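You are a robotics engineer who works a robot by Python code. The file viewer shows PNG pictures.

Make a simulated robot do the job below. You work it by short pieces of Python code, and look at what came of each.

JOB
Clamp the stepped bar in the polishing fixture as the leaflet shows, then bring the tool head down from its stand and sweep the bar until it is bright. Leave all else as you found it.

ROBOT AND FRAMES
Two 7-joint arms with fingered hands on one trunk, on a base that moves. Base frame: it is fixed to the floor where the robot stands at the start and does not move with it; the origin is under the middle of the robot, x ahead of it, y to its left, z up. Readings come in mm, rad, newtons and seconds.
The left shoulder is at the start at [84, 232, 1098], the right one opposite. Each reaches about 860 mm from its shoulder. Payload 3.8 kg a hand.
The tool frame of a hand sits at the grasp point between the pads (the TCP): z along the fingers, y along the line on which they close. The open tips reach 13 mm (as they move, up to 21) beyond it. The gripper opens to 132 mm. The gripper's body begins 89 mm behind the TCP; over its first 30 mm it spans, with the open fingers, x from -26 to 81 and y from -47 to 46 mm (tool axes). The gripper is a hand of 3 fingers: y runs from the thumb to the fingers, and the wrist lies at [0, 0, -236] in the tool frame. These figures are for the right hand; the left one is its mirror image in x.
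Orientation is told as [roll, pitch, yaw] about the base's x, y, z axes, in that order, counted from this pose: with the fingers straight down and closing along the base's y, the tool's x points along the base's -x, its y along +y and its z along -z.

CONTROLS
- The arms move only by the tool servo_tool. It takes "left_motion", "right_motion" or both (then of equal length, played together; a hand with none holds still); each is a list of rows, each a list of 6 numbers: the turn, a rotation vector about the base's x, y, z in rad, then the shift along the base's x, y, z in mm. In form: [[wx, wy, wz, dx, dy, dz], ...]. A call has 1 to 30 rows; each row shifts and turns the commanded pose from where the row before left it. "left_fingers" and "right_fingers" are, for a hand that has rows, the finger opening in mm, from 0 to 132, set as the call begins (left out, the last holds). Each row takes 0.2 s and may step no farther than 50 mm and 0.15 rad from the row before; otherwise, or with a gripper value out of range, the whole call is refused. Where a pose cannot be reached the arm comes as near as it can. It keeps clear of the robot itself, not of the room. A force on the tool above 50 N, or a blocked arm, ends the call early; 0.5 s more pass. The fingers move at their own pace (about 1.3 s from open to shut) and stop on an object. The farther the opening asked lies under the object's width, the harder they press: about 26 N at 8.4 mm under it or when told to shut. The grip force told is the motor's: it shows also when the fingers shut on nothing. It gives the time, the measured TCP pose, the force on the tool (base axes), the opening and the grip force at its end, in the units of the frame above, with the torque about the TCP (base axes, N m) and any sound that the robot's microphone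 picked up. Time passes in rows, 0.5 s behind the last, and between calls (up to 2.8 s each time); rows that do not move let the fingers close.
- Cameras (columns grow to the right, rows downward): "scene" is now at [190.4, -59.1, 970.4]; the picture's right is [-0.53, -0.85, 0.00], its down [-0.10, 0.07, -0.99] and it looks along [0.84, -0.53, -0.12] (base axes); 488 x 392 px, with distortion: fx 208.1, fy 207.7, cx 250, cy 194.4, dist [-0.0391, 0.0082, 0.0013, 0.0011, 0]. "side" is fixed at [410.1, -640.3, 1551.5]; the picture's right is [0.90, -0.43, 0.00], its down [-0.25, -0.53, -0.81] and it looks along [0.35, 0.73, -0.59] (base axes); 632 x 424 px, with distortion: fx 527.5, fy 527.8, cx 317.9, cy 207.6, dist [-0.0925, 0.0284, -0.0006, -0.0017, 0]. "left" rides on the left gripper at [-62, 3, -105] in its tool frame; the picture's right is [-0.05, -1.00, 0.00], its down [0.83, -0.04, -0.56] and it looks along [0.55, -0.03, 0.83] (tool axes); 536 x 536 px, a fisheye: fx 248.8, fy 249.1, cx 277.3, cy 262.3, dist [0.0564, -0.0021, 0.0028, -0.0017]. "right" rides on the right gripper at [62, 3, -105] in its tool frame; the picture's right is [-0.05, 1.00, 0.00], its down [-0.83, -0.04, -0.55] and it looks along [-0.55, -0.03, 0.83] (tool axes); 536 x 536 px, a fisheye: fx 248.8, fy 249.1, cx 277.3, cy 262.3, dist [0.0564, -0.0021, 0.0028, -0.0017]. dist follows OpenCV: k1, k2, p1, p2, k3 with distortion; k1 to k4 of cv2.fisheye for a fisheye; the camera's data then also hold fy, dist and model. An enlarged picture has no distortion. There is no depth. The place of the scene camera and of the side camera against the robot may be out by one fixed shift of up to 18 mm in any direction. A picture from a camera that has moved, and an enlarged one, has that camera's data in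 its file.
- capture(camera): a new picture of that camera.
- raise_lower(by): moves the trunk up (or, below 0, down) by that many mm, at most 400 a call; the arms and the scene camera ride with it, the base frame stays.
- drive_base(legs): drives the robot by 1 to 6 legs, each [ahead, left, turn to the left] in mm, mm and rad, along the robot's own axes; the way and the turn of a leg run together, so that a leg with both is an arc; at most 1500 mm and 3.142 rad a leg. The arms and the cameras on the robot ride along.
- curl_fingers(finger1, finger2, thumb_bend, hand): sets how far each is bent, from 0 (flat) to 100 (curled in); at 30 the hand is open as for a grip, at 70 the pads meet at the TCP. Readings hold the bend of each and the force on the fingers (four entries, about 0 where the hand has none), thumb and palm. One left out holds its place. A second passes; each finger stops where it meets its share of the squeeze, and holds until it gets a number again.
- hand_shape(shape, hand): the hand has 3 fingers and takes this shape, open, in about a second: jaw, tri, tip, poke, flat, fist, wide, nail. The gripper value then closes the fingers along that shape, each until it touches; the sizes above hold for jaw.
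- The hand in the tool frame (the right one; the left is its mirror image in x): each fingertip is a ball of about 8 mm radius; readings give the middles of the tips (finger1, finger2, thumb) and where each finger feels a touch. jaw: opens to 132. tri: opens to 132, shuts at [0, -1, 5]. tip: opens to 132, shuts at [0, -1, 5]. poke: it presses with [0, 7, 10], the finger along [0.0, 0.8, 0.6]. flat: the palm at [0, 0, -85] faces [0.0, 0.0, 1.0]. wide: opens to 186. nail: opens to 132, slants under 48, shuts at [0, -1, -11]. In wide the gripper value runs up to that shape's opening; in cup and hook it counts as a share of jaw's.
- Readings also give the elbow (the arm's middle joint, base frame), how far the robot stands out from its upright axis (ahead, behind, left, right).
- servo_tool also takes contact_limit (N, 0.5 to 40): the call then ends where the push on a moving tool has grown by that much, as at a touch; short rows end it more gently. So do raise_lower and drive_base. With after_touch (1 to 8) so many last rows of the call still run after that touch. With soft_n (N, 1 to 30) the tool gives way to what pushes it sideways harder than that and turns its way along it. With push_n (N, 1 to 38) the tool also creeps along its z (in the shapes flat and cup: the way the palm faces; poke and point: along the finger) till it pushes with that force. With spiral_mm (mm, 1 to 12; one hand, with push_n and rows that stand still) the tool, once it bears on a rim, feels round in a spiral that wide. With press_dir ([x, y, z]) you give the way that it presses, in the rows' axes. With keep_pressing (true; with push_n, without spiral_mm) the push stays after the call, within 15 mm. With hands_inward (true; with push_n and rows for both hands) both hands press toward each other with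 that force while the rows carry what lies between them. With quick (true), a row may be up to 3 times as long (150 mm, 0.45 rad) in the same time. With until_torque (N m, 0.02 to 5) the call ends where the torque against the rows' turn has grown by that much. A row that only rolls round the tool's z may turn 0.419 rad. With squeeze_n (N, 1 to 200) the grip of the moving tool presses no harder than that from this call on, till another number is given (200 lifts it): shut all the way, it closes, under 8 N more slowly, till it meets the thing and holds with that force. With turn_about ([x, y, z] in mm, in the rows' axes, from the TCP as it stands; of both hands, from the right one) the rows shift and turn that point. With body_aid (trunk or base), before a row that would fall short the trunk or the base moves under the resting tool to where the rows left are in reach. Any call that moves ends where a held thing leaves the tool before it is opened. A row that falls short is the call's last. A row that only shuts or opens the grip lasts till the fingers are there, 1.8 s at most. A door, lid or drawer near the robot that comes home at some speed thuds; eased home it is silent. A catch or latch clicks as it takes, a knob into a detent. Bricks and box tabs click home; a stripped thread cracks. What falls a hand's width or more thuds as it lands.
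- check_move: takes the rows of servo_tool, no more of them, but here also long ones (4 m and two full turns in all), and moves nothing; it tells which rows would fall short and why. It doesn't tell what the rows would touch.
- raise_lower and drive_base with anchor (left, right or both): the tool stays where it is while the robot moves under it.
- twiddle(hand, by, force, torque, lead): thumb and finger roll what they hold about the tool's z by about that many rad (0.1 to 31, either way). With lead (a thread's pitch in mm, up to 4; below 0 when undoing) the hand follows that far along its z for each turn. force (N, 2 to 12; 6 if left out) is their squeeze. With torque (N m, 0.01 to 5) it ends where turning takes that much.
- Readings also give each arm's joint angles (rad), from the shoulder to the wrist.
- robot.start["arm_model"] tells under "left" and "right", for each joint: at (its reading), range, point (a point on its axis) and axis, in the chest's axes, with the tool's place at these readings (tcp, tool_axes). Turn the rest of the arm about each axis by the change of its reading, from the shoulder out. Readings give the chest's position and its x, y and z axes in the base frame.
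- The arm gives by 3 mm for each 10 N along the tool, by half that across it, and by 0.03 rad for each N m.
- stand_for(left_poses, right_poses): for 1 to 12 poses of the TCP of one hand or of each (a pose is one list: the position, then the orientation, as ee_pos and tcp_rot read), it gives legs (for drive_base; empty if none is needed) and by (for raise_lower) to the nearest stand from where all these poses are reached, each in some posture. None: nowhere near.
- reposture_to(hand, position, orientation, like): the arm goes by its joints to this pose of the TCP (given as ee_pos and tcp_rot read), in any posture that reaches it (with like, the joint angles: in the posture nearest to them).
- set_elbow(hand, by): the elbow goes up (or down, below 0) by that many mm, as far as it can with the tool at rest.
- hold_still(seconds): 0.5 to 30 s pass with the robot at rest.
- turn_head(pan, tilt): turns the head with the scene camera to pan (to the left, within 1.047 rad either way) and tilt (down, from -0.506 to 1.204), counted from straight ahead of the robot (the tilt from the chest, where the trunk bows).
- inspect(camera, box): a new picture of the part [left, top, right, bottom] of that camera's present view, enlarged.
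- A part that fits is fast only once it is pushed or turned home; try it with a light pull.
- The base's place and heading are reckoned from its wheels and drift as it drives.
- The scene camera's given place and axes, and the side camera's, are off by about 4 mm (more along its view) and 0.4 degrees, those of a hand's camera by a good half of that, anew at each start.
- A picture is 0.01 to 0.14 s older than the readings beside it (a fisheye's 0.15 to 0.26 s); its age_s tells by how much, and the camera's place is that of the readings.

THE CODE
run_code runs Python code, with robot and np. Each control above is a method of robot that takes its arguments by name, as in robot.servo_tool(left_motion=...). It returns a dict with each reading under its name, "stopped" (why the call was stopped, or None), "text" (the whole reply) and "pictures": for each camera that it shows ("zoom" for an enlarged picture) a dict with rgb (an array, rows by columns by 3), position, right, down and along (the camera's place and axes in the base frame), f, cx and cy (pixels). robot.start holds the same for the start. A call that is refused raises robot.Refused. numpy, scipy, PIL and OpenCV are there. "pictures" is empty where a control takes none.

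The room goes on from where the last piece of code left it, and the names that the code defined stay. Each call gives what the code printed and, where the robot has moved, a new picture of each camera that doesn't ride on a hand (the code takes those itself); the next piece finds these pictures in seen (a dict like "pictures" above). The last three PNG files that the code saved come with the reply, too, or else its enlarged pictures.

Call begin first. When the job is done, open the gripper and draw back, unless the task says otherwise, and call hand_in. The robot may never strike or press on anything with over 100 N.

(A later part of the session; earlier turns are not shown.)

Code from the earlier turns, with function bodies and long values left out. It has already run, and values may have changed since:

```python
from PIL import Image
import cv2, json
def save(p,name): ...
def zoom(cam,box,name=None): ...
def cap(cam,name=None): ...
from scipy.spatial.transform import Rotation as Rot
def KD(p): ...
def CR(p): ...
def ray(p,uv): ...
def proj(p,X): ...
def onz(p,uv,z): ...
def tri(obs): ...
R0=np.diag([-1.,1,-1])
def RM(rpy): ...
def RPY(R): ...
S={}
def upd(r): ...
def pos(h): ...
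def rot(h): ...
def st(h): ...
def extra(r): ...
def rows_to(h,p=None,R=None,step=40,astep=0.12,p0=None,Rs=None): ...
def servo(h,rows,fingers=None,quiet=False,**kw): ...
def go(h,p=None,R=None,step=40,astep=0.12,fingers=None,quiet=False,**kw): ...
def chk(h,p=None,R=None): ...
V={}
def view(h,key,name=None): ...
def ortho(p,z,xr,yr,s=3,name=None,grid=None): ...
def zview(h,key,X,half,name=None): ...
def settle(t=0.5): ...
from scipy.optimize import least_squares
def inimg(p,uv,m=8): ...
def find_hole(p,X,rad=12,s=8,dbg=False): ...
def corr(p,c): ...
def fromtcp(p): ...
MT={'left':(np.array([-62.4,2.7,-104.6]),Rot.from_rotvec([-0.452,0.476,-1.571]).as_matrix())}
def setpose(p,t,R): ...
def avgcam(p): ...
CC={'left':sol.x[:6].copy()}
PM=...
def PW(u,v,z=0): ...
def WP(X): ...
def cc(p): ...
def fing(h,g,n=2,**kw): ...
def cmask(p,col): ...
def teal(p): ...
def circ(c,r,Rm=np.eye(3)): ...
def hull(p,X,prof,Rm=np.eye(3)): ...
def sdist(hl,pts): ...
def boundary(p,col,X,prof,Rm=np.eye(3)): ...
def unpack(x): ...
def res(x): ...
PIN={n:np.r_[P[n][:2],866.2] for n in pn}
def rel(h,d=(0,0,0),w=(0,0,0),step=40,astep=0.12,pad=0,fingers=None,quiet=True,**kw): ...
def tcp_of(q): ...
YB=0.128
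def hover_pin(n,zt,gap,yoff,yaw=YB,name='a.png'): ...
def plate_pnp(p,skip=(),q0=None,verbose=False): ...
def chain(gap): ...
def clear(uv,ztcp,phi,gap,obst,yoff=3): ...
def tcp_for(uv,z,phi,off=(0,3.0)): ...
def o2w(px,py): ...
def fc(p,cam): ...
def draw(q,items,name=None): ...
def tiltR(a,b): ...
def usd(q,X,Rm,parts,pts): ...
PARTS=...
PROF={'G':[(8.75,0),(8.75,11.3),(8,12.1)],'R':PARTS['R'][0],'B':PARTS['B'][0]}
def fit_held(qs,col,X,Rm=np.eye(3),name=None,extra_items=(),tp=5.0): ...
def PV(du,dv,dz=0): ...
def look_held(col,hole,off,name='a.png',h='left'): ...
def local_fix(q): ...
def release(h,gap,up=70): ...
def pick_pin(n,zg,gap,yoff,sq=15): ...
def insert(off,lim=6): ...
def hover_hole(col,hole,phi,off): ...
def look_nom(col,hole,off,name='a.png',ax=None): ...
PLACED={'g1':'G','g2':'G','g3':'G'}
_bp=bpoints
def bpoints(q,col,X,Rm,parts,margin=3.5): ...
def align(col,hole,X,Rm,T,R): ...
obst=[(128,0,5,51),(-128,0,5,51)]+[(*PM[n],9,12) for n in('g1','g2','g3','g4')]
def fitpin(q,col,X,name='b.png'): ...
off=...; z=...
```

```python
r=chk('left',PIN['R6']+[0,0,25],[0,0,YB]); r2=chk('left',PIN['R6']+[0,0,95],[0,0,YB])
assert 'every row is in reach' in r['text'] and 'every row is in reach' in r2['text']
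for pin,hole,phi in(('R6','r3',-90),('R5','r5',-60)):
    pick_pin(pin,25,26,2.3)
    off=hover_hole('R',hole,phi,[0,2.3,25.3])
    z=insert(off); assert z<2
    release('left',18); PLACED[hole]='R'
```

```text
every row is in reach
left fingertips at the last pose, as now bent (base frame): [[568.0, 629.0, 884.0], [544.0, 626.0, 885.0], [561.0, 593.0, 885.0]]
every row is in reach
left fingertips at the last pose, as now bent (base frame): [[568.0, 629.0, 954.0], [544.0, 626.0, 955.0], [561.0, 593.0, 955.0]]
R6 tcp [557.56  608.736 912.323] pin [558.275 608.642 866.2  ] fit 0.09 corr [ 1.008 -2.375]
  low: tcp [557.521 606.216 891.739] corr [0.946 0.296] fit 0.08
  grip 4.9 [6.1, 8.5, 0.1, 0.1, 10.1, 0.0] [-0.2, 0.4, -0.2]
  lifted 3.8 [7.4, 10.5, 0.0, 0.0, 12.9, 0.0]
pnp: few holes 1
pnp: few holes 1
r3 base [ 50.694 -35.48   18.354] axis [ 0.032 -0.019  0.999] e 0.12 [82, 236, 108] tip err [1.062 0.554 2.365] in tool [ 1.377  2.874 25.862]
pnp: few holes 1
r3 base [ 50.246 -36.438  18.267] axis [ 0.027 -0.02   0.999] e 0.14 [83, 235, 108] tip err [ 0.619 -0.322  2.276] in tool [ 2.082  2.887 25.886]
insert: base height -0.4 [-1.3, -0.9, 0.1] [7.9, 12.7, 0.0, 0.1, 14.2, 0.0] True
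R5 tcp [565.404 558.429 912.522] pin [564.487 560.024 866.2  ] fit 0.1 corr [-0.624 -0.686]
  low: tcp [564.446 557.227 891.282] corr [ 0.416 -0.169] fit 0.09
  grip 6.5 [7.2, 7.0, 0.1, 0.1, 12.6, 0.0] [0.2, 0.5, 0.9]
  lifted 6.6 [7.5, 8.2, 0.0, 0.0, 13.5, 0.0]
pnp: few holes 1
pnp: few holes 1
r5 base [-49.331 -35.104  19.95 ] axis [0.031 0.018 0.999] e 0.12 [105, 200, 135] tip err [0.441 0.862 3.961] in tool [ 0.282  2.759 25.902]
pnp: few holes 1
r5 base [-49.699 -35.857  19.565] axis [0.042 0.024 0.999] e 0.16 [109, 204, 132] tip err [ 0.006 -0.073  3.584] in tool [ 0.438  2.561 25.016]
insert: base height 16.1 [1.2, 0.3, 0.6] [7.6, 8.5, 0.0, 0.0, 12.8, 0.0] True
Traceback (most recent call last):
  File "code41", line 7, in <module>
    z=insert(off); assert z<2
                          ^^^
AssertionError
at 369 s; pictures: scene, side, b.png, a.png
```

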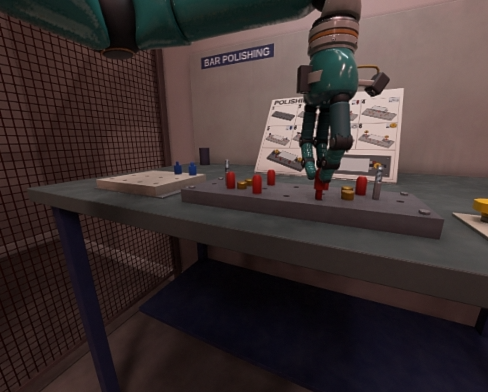

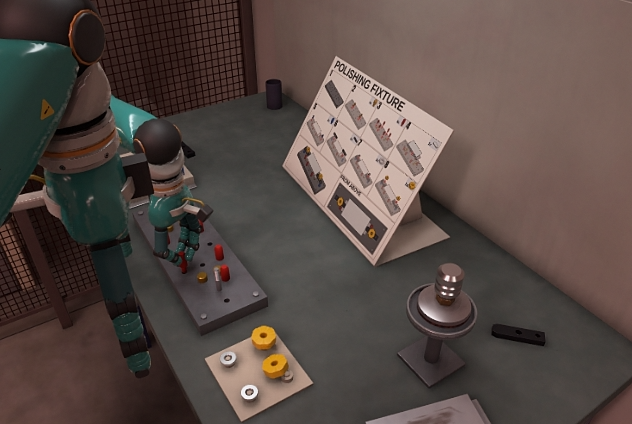

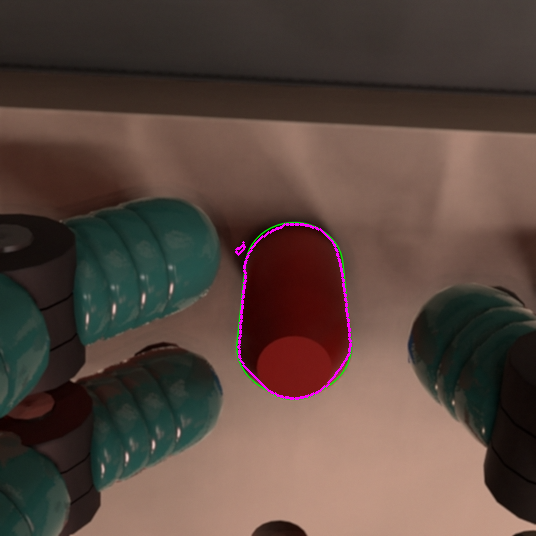

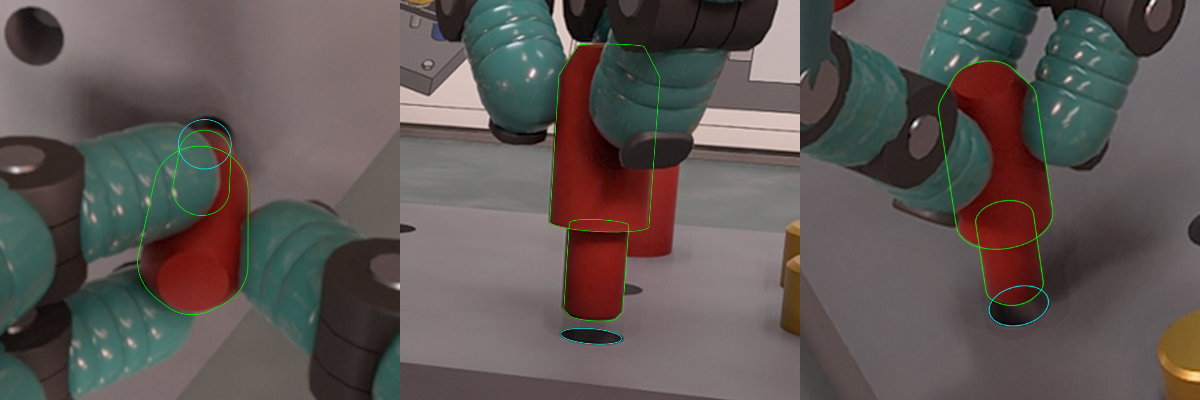

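```python
X,Rm,T,R=look_held('R','r5',off,name='b.png')
rel('left',[0,0,1.5])
X,Rm,T,R=look_held('R','r5',off)
```

```text
pnp: few holes 1
r5 base [-48.457 -35.865  15.728] axis [ 0.018 -0.024  1.   ] e 0.15 [99, 216, 116] tip err [ 1.954  0.399 -0.265] in tool [ 0.735  2.603 25.191]
pnp: few holes 1
r5 base [-48.313 -36.052  16.961] axis [ 0.023 -0.02   1.   ] e 0.12 [106, 208, 121] tip err [2.058 0.119 0.968] in tool [ 0.575  3.152 25.087]
at 370 s; pictures: scene, side, b.png, a.png
```

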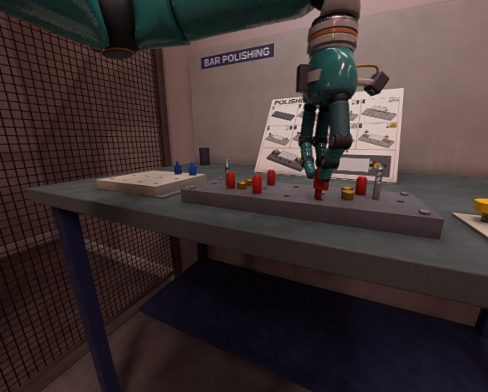

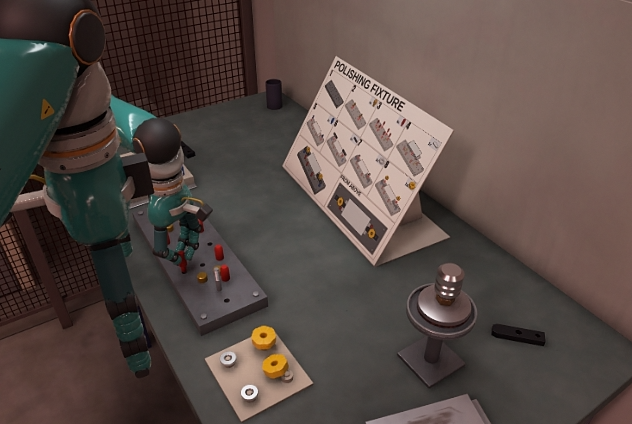

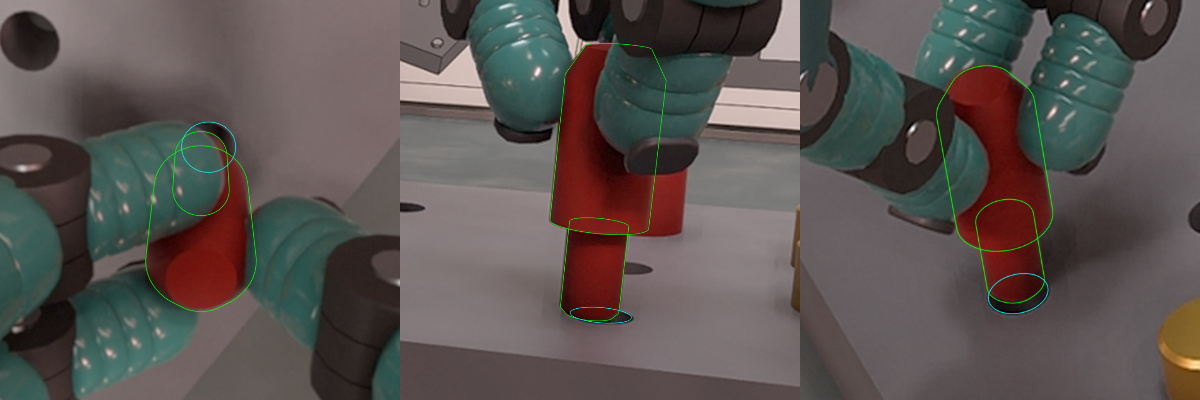

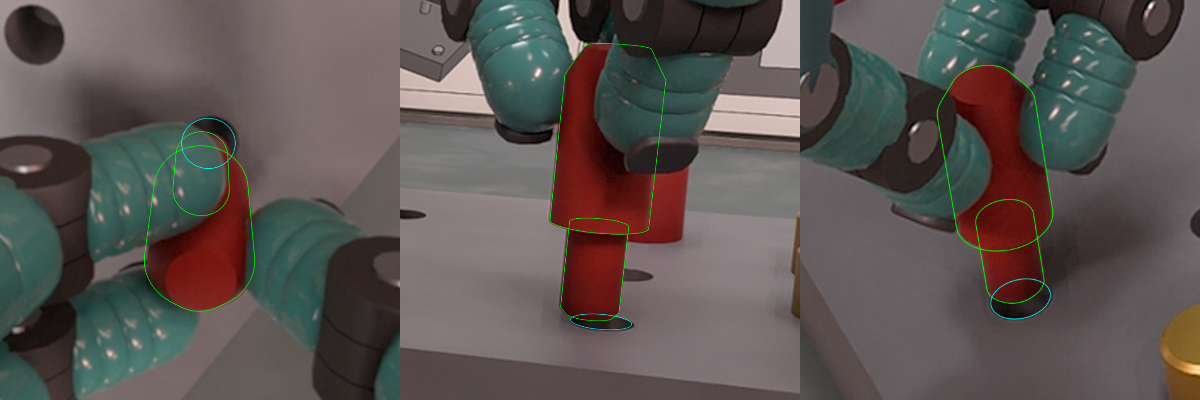

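```python
off=align('R','r5',X,Rm,T,R)
z=insert(off); assert z<2
release('left',18); PLACED['r5']='R'
go('left',PW(60,0,150),[0,0,YB],fingers=100,quiet=True); settle()
zview('left','pl1',PW(0,0),130,'a.png'); zview('scene',None,PW(0,0,10),85,'b.png');
```

```text
pnp: few holes 1
r5 base [-50.297 -35.307  16.809] axis [ 0.026 -0.021  0.999] e 0.17 [107, 204, 122] tip err [0.093 0.831 0.818] in tool [ 0.657  3.451 25.   ]
pnp: few holes 1
r5 base [-50.597 -36.07   16.612] axis [ 0.033 -0.019  0.999] e 0.15 [99, 216, 120] tip err [-0.231 -0.059  0.624] in tool [ 0.886  2.947 25.148]
insert: base height -0.0 [-0.5, 1.0, 0.6] [8.4, 9.3, 0.0, 0.0, 13.8, 0.0] True
at 382 s; pictures: scene, side, a.png, b.png
```

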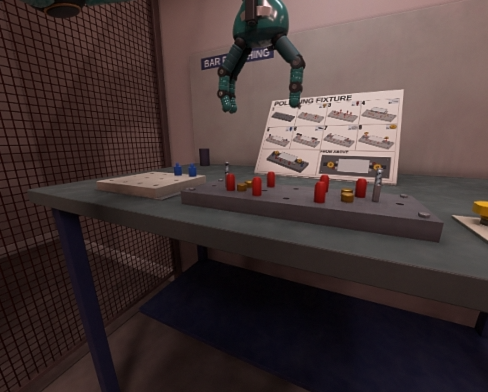

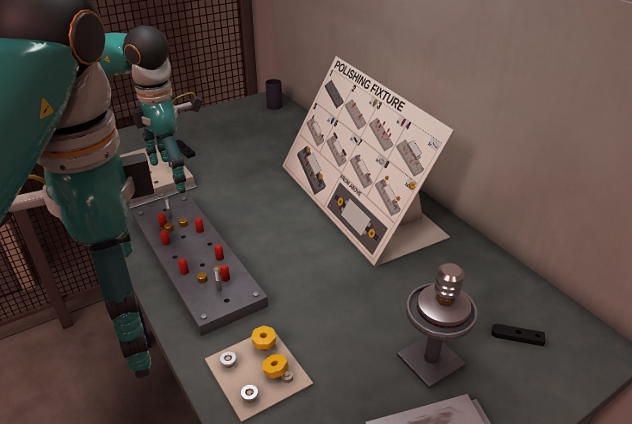

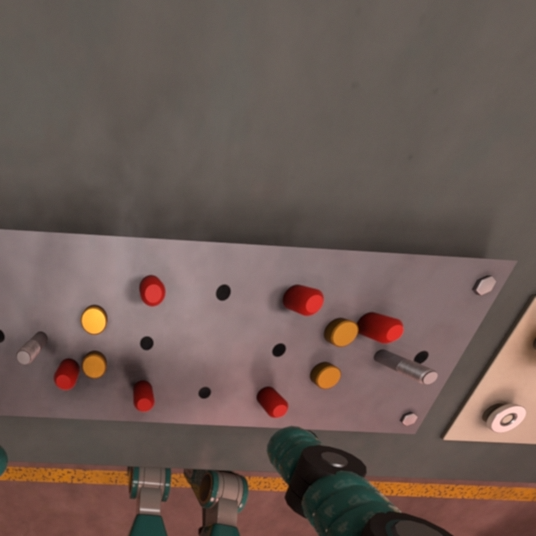

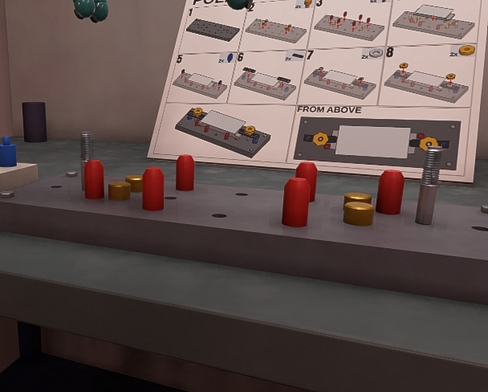

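```python
go('left',[480,430,1030],[0,0,YB],quiet=True)
upd(robot.turn_head(pan=0.15,tilt=0.0))
p=cap('scene'); save(p,'x.png')
qS=fc(p,'scene')
# leaflet corners from the earlier views
LF=[]
for a,b in [((123,96),(337,57)),((247,96),(453,130)),((249,176),(375,265)),((111,178),(284,167))]:
    pass
zview('scene',None,[800,100,1020],22,'a.png');
```

```text
at 385 s; pictures: scene, side, x.png, a.png
```

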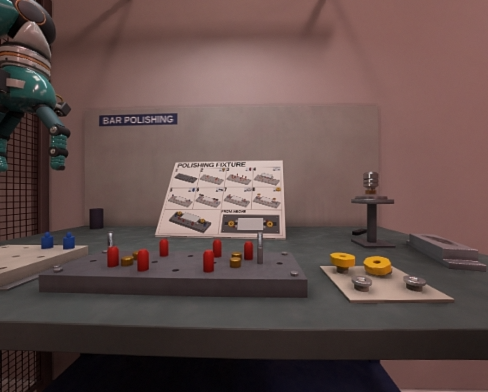

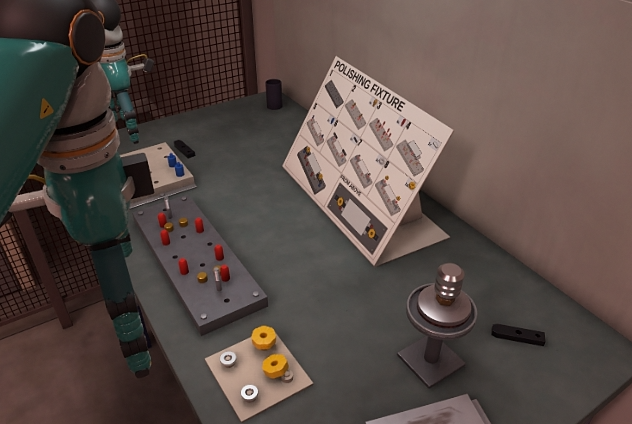

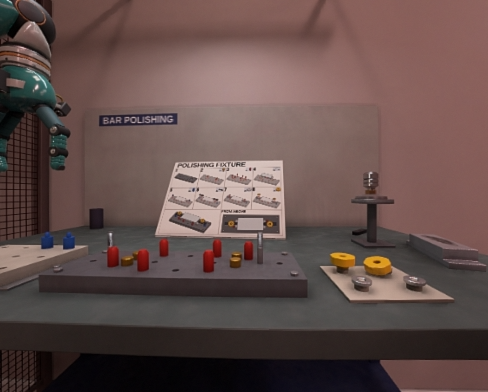

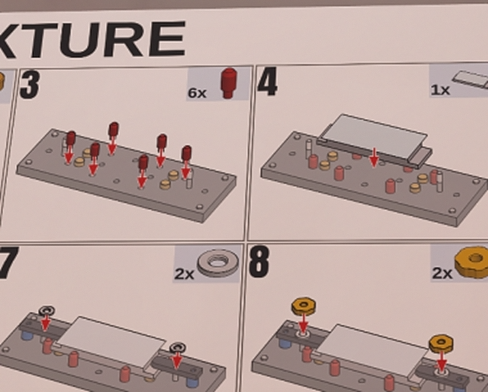

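```python
a=zoom('scene',[164,206,216,238]); b=zoom('scene',[194,187,226,209]); c=zoom('scene',[252,166,284,188]); d=zoom('scene',[166,187,198,209])
Image.fromarray(np.vstack([np.hstack([a['rgb'],b['rgb']]),np.hstack([c['rgb'],d['rgb']])])).resize((1464,1176),Image.LANCZOS).save('a.png')
upd(robot.turn_head(pan=-0.7,tilt=0.15))
zview('scene','bar_s',[640,-380,860],45,'b.png')
zview('scene','knob_s',[550,-140,860],42,'c.png');
```

```text
at 387 s; pictures: scene, side, a.png, b.png, c.png
```

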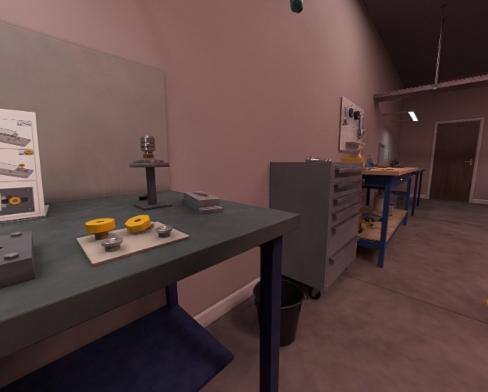

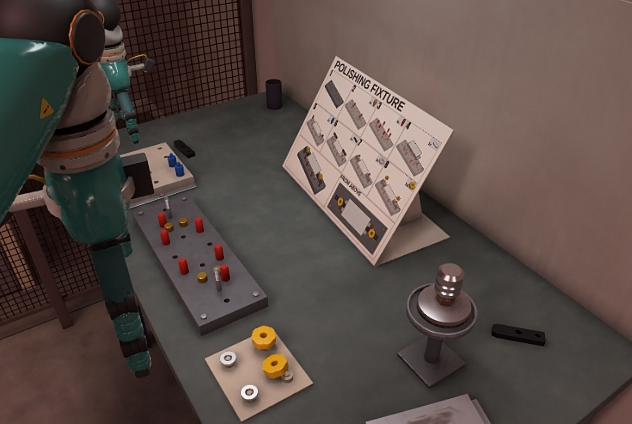

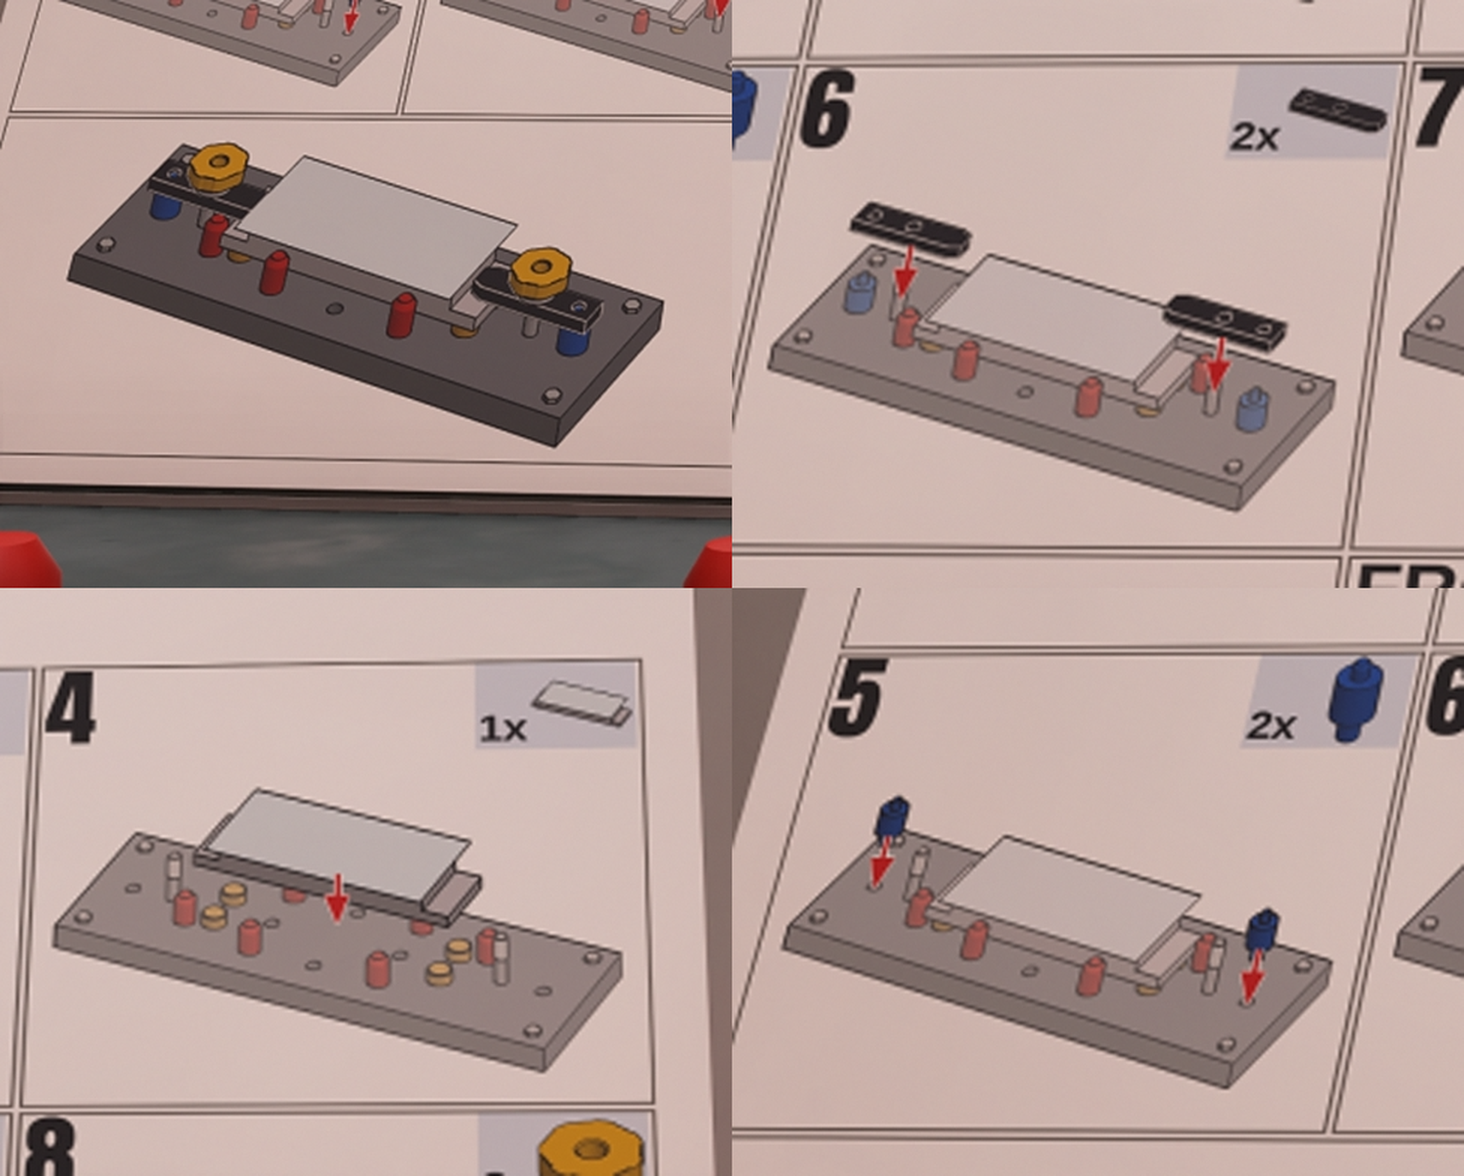

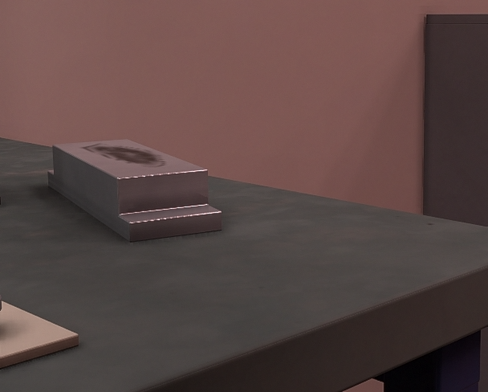

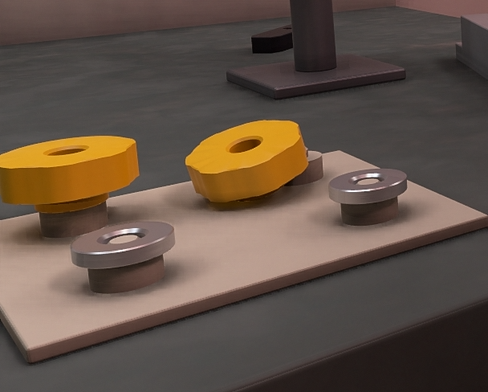

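```python
chk('right',[530,100,1020],[0,0,0])
go('right',[500,-100,1060],[0,0,0]); print(S['right_joint angles'],S['right_elbow'])
go('right',[550,120,1010],[0,0,0]); print(S['right_joint angles'],S['right_elbow'])
for y_ in(-1.5,1.5,2.5): chk('right',[540,120,1000],[0,0,y_])
settle(); zview('right','rc0',PW(-30,0),135,'a.png');
```

```text
every row is in reach
right fingertips at the last pose, as now bent (base frame): [[518.0, 174.0, 1014.0], [542.0, 174.0, 1014.0], [531.0, 25.0, 1015.0]]
right t 388.9 p [ 500.9 -100.1 1062.3] rpy [0.001, 0.001, -0.001] F [0.7, -0.3, 0.2] T [0.02, -0.02, 0.0] gap 131.8 gf 0.0 stop None
[2.566, 1.004, -1.674, 1.567, 2.142, -1.593, -0.522] [331.4, -345.5, 1273.8]
right t 390.6 p [ 550.7  122.7 1008.7] rpy [-0.001, 0.003, -0.001] F [-0.5, -0.2, 0.2] T [0.01, 0.02, 0.01] gap 131.8 gf 0.1 stop None
[2.478, 0.215, -1.641, 0.66, 2.115, -1.651, -0.621] [358.9, -102.2, 1205.6]
every row is in reach
right fingertips at the last pose, as now bent (base frame): [[612.0, 134.0, 993.0], [614.0, 110.0, 993.0], [464.0, 111.0, 994.0]]
every row is in reach
right fingertips at the last pose, as now bent (base frame): [[464.0, 111.0, 993.0], [466.0, 135.0, 994.0], [614.0, 113.0, 994.0]]
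every row is in reach
right fingertips at the last pose, as now bent (base frame): [[505.0, 50.0, 994.0], [486.0, 64.0, 994.0], [584.0, 177.0, 995.0]]
at 391 s; pictures: scene, side, a.png
```

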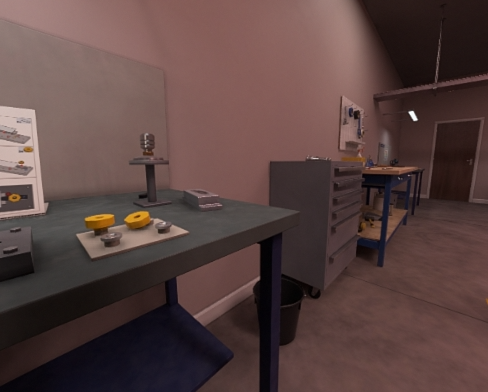

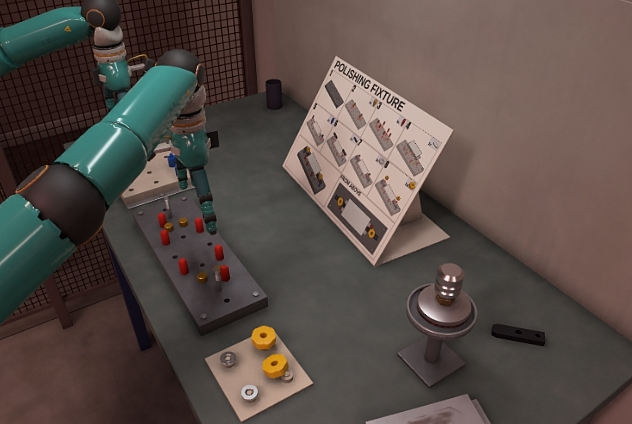

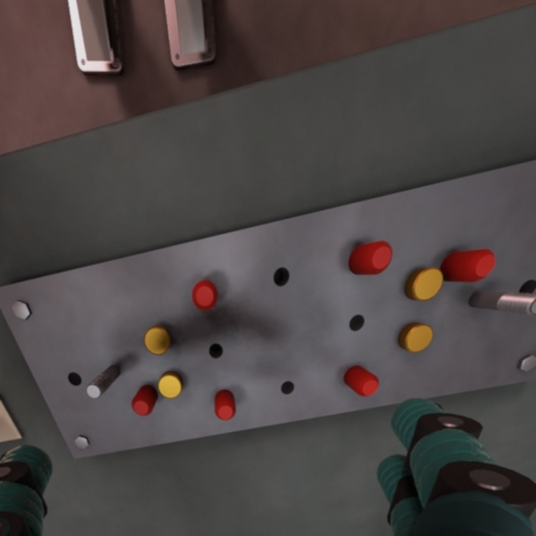

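```python
rk=['rc0']
for i,(p_,y_) in enumerate([([530,110,990],-1.4),([530,90,980],-0.6),([530,110,980],0.7),([520,100,990],1.5),([510,110,990],2.5),([520,90,1000],1.0),([540,90,975],0)]):
    go('right',p_,[0,0,y_],quiet=True); settle(); zview('right','rc%d'%(i+1),PW(-50,0),135); rk.append('rc%d'%(i+1))
MT['right']=(np.mean([V[k]['R'].T@(V[k]['position']-V[k]['tcp']) for k in rk],0),Rot.from_matrix([V[k]['R'].T@CR(V[k]) for k in rk]).mean().as_matrix())
print(MT['right'][0])
B={k:avgcam(V[k]) for k in rk}; UV={};PP={}
for k in rk:
    o=[(PW(*PM[n]),find_hole(B[k],PW(*PM[n]))) for n in('d1','d2','d3','d4','b1','b2')]
    o=[(a,proj(B[k],f[0])) for a,f in o if f]; PP[k]=np.array([a for a,b in o]); UV[k]=np.array([b for a,b in o]); print(k,len(o))
def res(x):
    e=x[6:].reshape(-1,6); out=[(proj(corr(B[k],x[:6]+e[i]),PP[k])-UV[k]).ravel()/0.2 for i,k in enumerate(rk)]
    return np.concatenate(out+[x[:3]/2,x[3:6]/0.004,(e[:,:3]/0.55).ravel(),(e[:,3:]/0.0012).ravel()])
sol=least_squares(res,np.zeros(6+6*len(rk)),x_scale=np.tile([1,1,1,.005,.005,.005],len(rk)+1),loss='soft_l1',f_scale=2)
print(sol.x.reshape(-1,6)*[1,1,1,1000,1000,1000]); CC['right']=sol.x[:6].copy()
print(np.sqrt(np.diag(np.linalg.inv(sol.jac.T@sol.jac)))[:6])
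go('right',[550,-130,990],[0,0,0],quiet=True); settle()
zview('right','w0',[550,-135,860],75,'a.png')
go('right',[630,-370,1000],[0,0,0],quiet=True); settle(); st('right')
view('right','bar0f','b.png'); zview('right','bar0',[650,-370,870],125,'c.png');
```

```text
[  61.864    3.691 -104.785]
rc0 5
rc1 4
rc2 5
rc3 5
rc4 5
rc5 5
rc6 5
rc7 5
[[-0.918  3.404 -0.512 -4.963 -2.157  1.449]
 [ 0.906 -0.201  0.128  0.17   0.478  0.571]
 [ 0.613  0.108  1.007 -0.558  0.51   0.225]
 [ 0.004  0.648 -0.418 -0.728 -0.139 -0.295]
 [-0.011  0.291  0.074 -0.257 -0.108 -0.002]
 [-0.488  0.065 -0.25   0.106 -0.248 -0.368]
 [-0.534 -0.372 -0.447  0.445  0.322 -1.569]
 [ 0.112 -0.282 -0.247  0.419 -0.063  0.434]
 [-0.534  0.007  0.32  -0.01  -0.993  0.962]]
[0.383 0.395 0.244 0.002 0.001 0.001]
right t 415.4 p [ 628.8 -370.1 1000.2] rpy [0.0, 0.002, 0.002] F [0.5, 0.1, 0.4] T [0.02, 0.02, 0.01] gap 131.8 gf 0.0 stop None
at 415 s; pictures: scene, side, a.png, b.png, c.png
```

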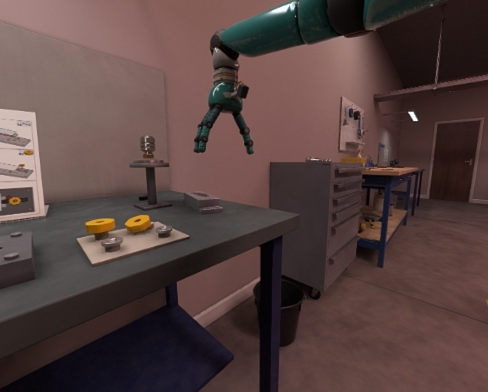

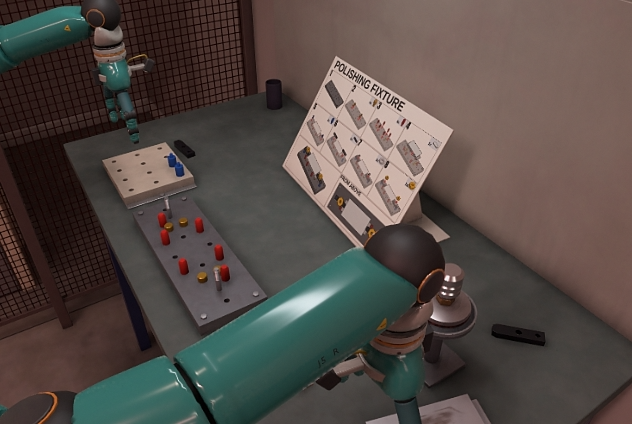

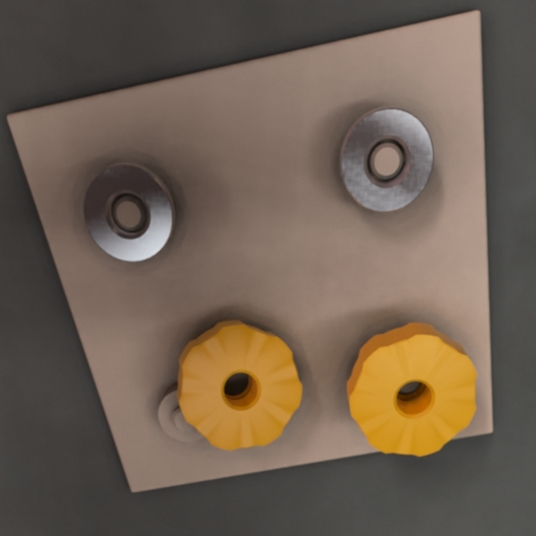

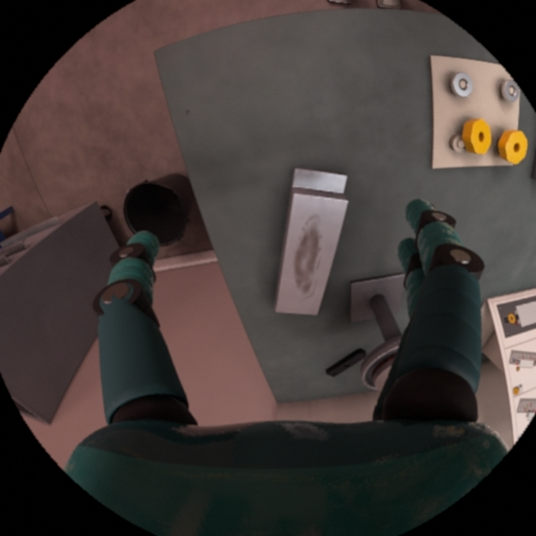

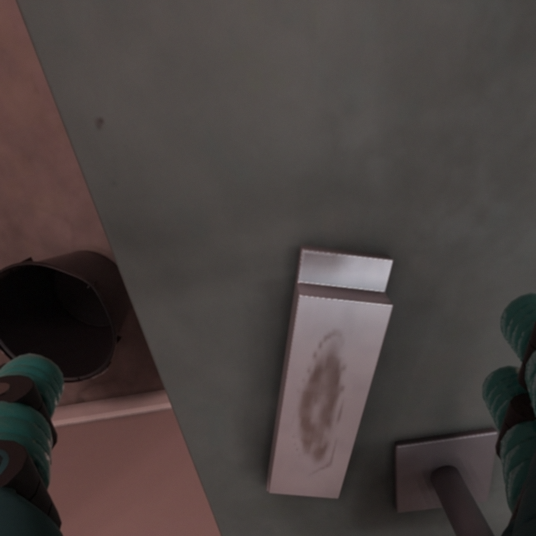

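```python
qb=cc(V['bar0']); qs=fc(V['bar_s'],'scene')
for n,a,b in[('top near L',(392.5,305.5),(117.5,178)),('top near R',(298,294),(207.5,170)),('step L',(393,259.5),(130,222)),('step R',(301,249),(221,211)),('top far L',(339,498),(53,145.5)),('top far R',(268,492),(127,139.5))]:
    print(n,*tri([(qb,a),(qs,b)]))
zs=fc(zview('scene','tool_s',[780,-250,920],50,'a.png'),'scene')
rel('right',[-60,80,30]); settle()
zview('right','tool0',[790,-260,920],70,'b.png')
zview('right','bar1',[720,-380,870],80,'c.png');
```

```text
top near L [ 653.653 -303.188  876.613] [1.998 1.998]
top near R [ 644.48  -357.119  875.966] [1.658 1.658]
step L [ 633.492 -299.842  855.003] [1.946 1.946]
step R [ 624.991 -353.795  854.56 ] [1.522 1.522]
top far L [ 807.801 -328.335  876.734] [2.661 2.661]
top far R [ 799.968 -383.025  876.235] [1.588 1.588]
at 417 s; pictures: scene, side, a.png, b.png, c.png
```

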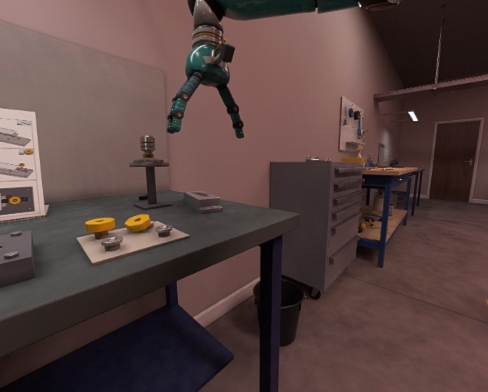

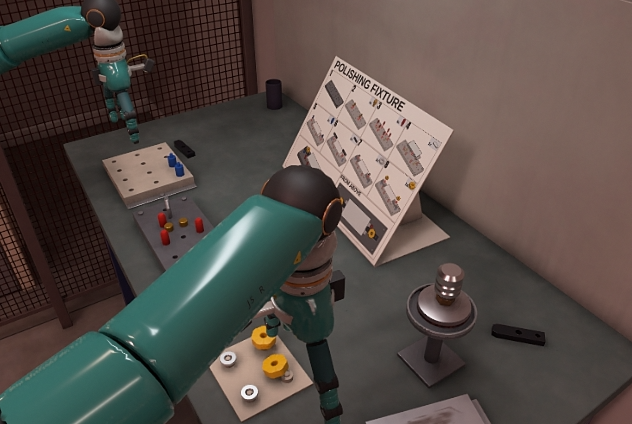

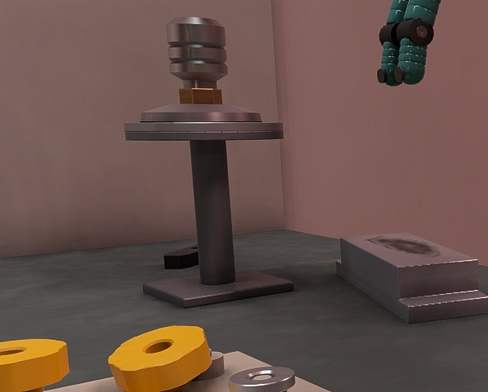

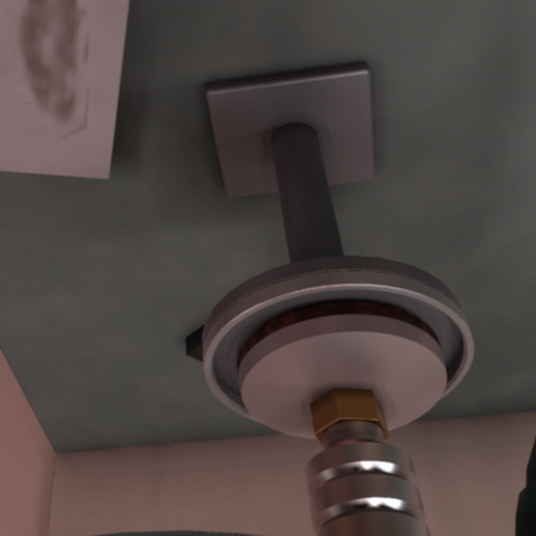

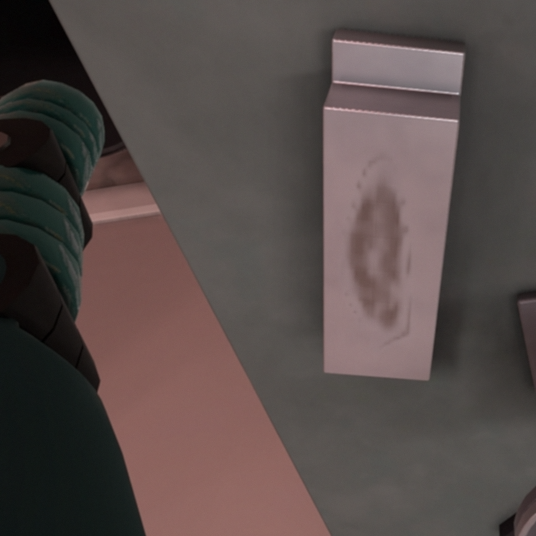

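```python
qb1=cc(V['bar1'])
for n,a,b in[('top near L',(392.5,305.5),(458.5,121)),('top near R',(298,294),(324,107)),('step L',(393,259.5),(465,53)),('step R',(301,249),(333,39.5)),('top far L',(339,498),(429,379.5)),('top far R',(268,492),(324,373))]:
    z=878.5 if 'top' in n else 858.5
    print(n,*tri([(qb,a),(qb1,b)]),onz(qb,a,z),onz(qb1,b,z))
qt=cc(V['tool0']); qd=fc(seen['side'],'side')
print('col base',onz(qt,(295,143),852),onz(qd,(431,356),852))
print('knob top',tri([(qd,(451,270)),(zs,(194,19))]))
print('strap',onz(qd,(494,328),856),onz(qd,(545,336),856))
chk('right',[727,-343,870],[0,0,-0.162])
chk('right',[727,-343,970],[0,0,-0.162])
print(robot.stand_for(right_poses=[[727,-343,870,0,0,-0.162],[727,-343,970,0,0,-0.162],[533,173,900,0,0,1.7],[533,173,970,0,0,1.7]])['text'])
print(robot.stand_for(right_poses=[[900,-250,860,0,0,0.5],[900,-250,960,0,0,0.5]])['text'])
print(robot.stand_for(right_poses=[[780,-230,1030,0,0,0],[780,-230,1080,0,0,0],[533,173,960,0,0,0],[525,240,960,0,0,0]])['text'])
print(S['stands out'],S['trunk travel left (down, up)'])
```

```text
top near L [ 654.46  -301.646  877.106] [0.235 0.235] [ 654.165 -301.911  878.5  ] [ 653.441 -301.671  878.5  ]
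top near R [ 645.368 -355.781  876.261] [0.029 0.029] [ 644.656 -355.872  878.5  ] [ 644.172 -355.213  878.5  ]
step L [ 634.596 -298.055  854.541] [0.149 0.149] [ 633.704 -299.048  858.5  ] [ 632.699 -297.984  858.5  ]
step R [ 625.983 -352.559  853.695] [0.12 0.12] [ 625.011 -352.763  858.5  ] [ 623.897 -351.524  858.5  ]
top far L [ 806.205 -326.808  880.119] [0.394 0.394] [ 808.458 -326.389  878.5  ] [ 807.484 -327.093  878.5  ]
top far R [ 800.094 -381.651  877.785] [0.233 0.233] [ 799.057 -381.657  878.5  ] [ 799.628 -381.387  878.5  ]
col base [ 816.991 -234.069  852.   ] [ 817.705 -233.389  852.   ]
knob top (array([ 819.833, -235.635, 1041.248]), array([1.259, 1.259]))
strap [ 947.102 -234.711  856.   ] [1014.217 -287.891  856.   ]
right hand would fall short: row 5 (row 5: the arm is stretched; short by 35.0 mm and 0.017 rad; no clear posture reaches the last pose from here; it does with the base 100.0 mm ahead and 0.0 to the left; it does with the tool turned by [0.297, -0.419, 0.0] rad about the base axes; with body_aid the robot looks for a place from which the rows are in reach)
right fingertips at the last pose, as now bent (base frame): [[726.0, -265.0, 865.0], [750.0, -269.0, 865.0], [713.0, -414.0, 866.0]]
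right hand would fall short: row 4 (row 4: the arm is stretched; short by 41.0 mm and 0.035 rad; no clear posture reaches the last pose from here; it does with the base 100.0 mm ahead and 0.0 to the left; it does with the tool turned by [0.297, -0.419, 0.0] rad about the base axes; with body_aid the robot looks for a place from which the rows are in reach)
right fingertips at the last pose, as now bent (base frame): [[726.0, -265.0, 965.0], [750.0, -269.0, 965.0], [714.0, -414.0, 966.0]]
legs: [[225.0, 0.0, 0.0]]
by: 0.0
legs: [[300.0, 0.0, 0.0], [0.0, 0.0, 0.262]]
by: 0.0
legs: [[225.0, 0.0, 0.0], [0.0, 0.0, 0.262]]
by: 0.0
[620.0, 280.0, 589.0, 503.0] [-382.0, 100.0]
at 417 s; pictures: scene, side
```

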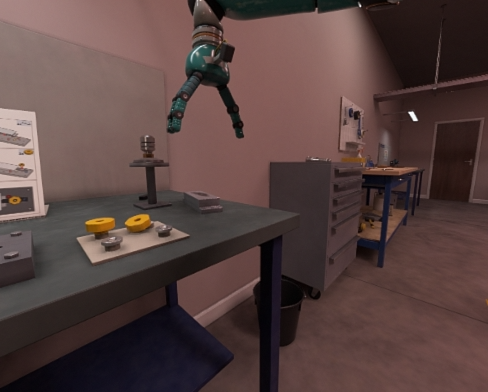

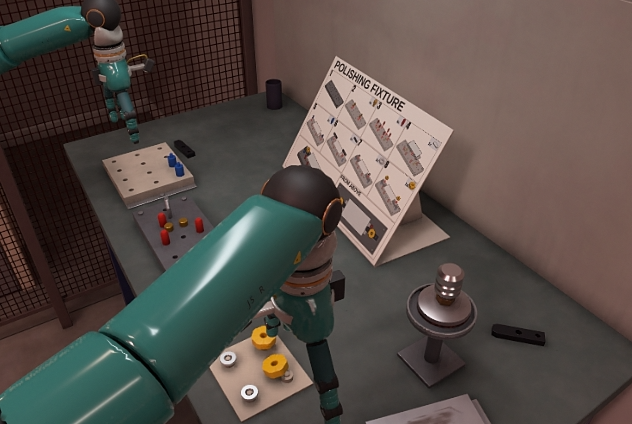

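```python
go('right',[480,-330,1060],[0,0,0],quiet=True)
Rl=Rot.from_euler('z',0.9).as_matrix()@Rot.from_euler('y',0.5).as_matrix()@R0
chk('left',[400,470,1030],Rl)
go('left',[400,470,1030],Rl); settle()
view('left','self0','a.png')
upd(robot.turn_head(pan=0.0,tilt=0.9)); cap('scene','b.png')
view('right','floor0','c.png');
```

```text
every row is in reach
left fingertips at the last pose, as now bent (base frame): [[362.0, 511.0, 1018.0], [349.0, 495.0, 1030.0], [447.0, 431.0, 1025.0]]
left t 419.9 p [ 403.5  469.1 1028. ] rpy [-0.005, 0.505, 0.9] F [0.8, -0.2, 0.0] T [0.03, 0.01, 0.0] gap 96.3 gf 0.1 stop None
at 422 s; pictures: scene, side, a.png, b.png, c.png
```

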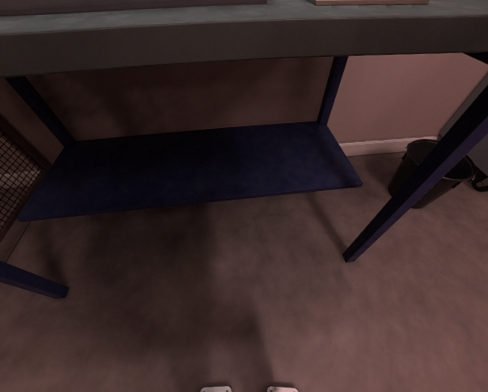

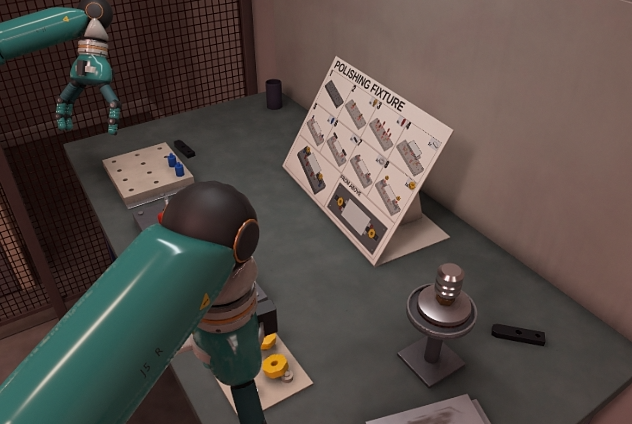

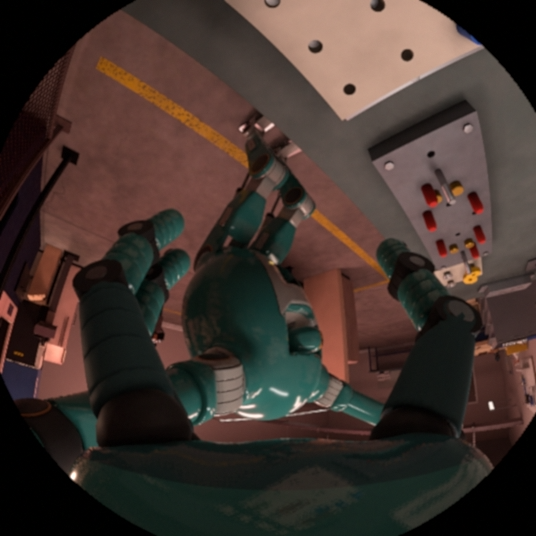

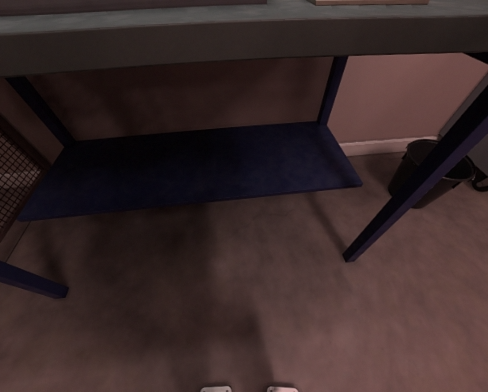

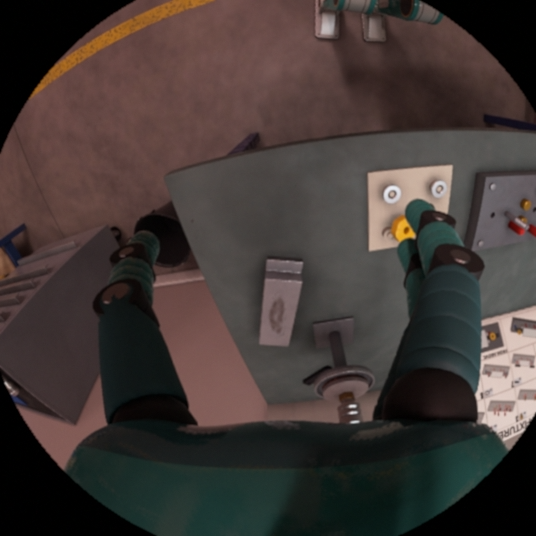

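```python
Rl=Rot.from_euler('z',np.pi/2).as_matrix()@Rot.from_euler('y',0.5).as_matrix()@R0
r=chk('left',[270,520,900],Rl)
if 'every row' in r['text']:
    go('left',[270,500,1000],Rl,quiet=True); go('left',[270,520,900],Rl); settle()
    p=view('left','self1','b.png'); q=cc(p)
    xs=np.arange(-350,650,1.25); zs_=np.arange(1350,0,-1.25); X,Z=np.meshgrid(xs,zs_)
    uv=proj(q,np.c_[X.ravel(),np.zeros(X.size),Z.ravel()]).reshape(*X.shape,2).astype(np.float32)
    im=cv2.remap(np.asarray(p['rgb']).astype(np.uint8),uv[...,0],uv[...,1],cv2.INTER_CUBIC); im=(255*(im/255.)**0.6).astype(np.uint8)
    for x in range(-300,650,100): cv2.line(im,(int((x+350)/1.25),0),(int((x+350)/1.25),im.shape[0]),(255,255,0),1); cv2.putText(im,str(x),(int((x+350)/1.25)+2,14),0,0.45,(255,255,0))
    for z in list(range(100,1350,100))+[846]: cv2.line(im,(0,int((1350-z)/1.25)),(im.shape[1],int((1350-z)/1.25)),(255,255,0),1); cv2.putText(im,str(z),(2,int((1350-z)/1.25)-2),0,0.45,(255,255,0))
    Image.fromarray(im).save('a.png')
qf=cc(V['floor0']); print('corner',onz(qf,(166,175),846.5),'edge',onz(qf,[(300,140),(420,130),(500,132)],846.5),'far corner',onz(qf,(267,404),846.5))
qs=fc(seen['scene'],'scene'); print('leg',onz(qs,[(349,262),(62,297)],0),'bin',onz(qs,[(415,205)],0),'feet',onz(qs,[(215,387),(283,387)],30),'shelf',onz(qs,[(362,185),(18,220)],200))
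```

```text
every row is in reach
left fingertips at the last pose, as now bent (base frame): [[212.0, 529.0, 890.0], [212.0, 508.0, 902.0], [328.0, 519.0, 897.0]]
left t 424.6 p [268.1 521.2 900.2] rpy [0.001, 0.506, 1.57] F [-0.4, 0.6, 0.2] T [0.02, -0.01, -0.01] gap 96.3 gf 0.1 stop None
corner [ 484.888 -481.025  846.5  ] edge [[ 457.167 -299.51   846.5  ]
 [ 439.638 -138.978  846.5  ]
 [ 423.768    6.711  846.5  ]] far corner [1145.727 -401.693  846.5  ]
leg [[ 510.877 -433.173    0.   ]
 [ 362.721  749.818    0.   ]] bin [[ 813.163 -875.52     0.   ]] feet [[ 107.862  102.906   30.   ]
 [ 108.623 -105.719   30.   ]] shelf [[ 779.253 -494.396  200.   ]
 [ 600.098  920.56   200.   ]]
at 425 s; pictures: scene, side, b.png, a.png
```

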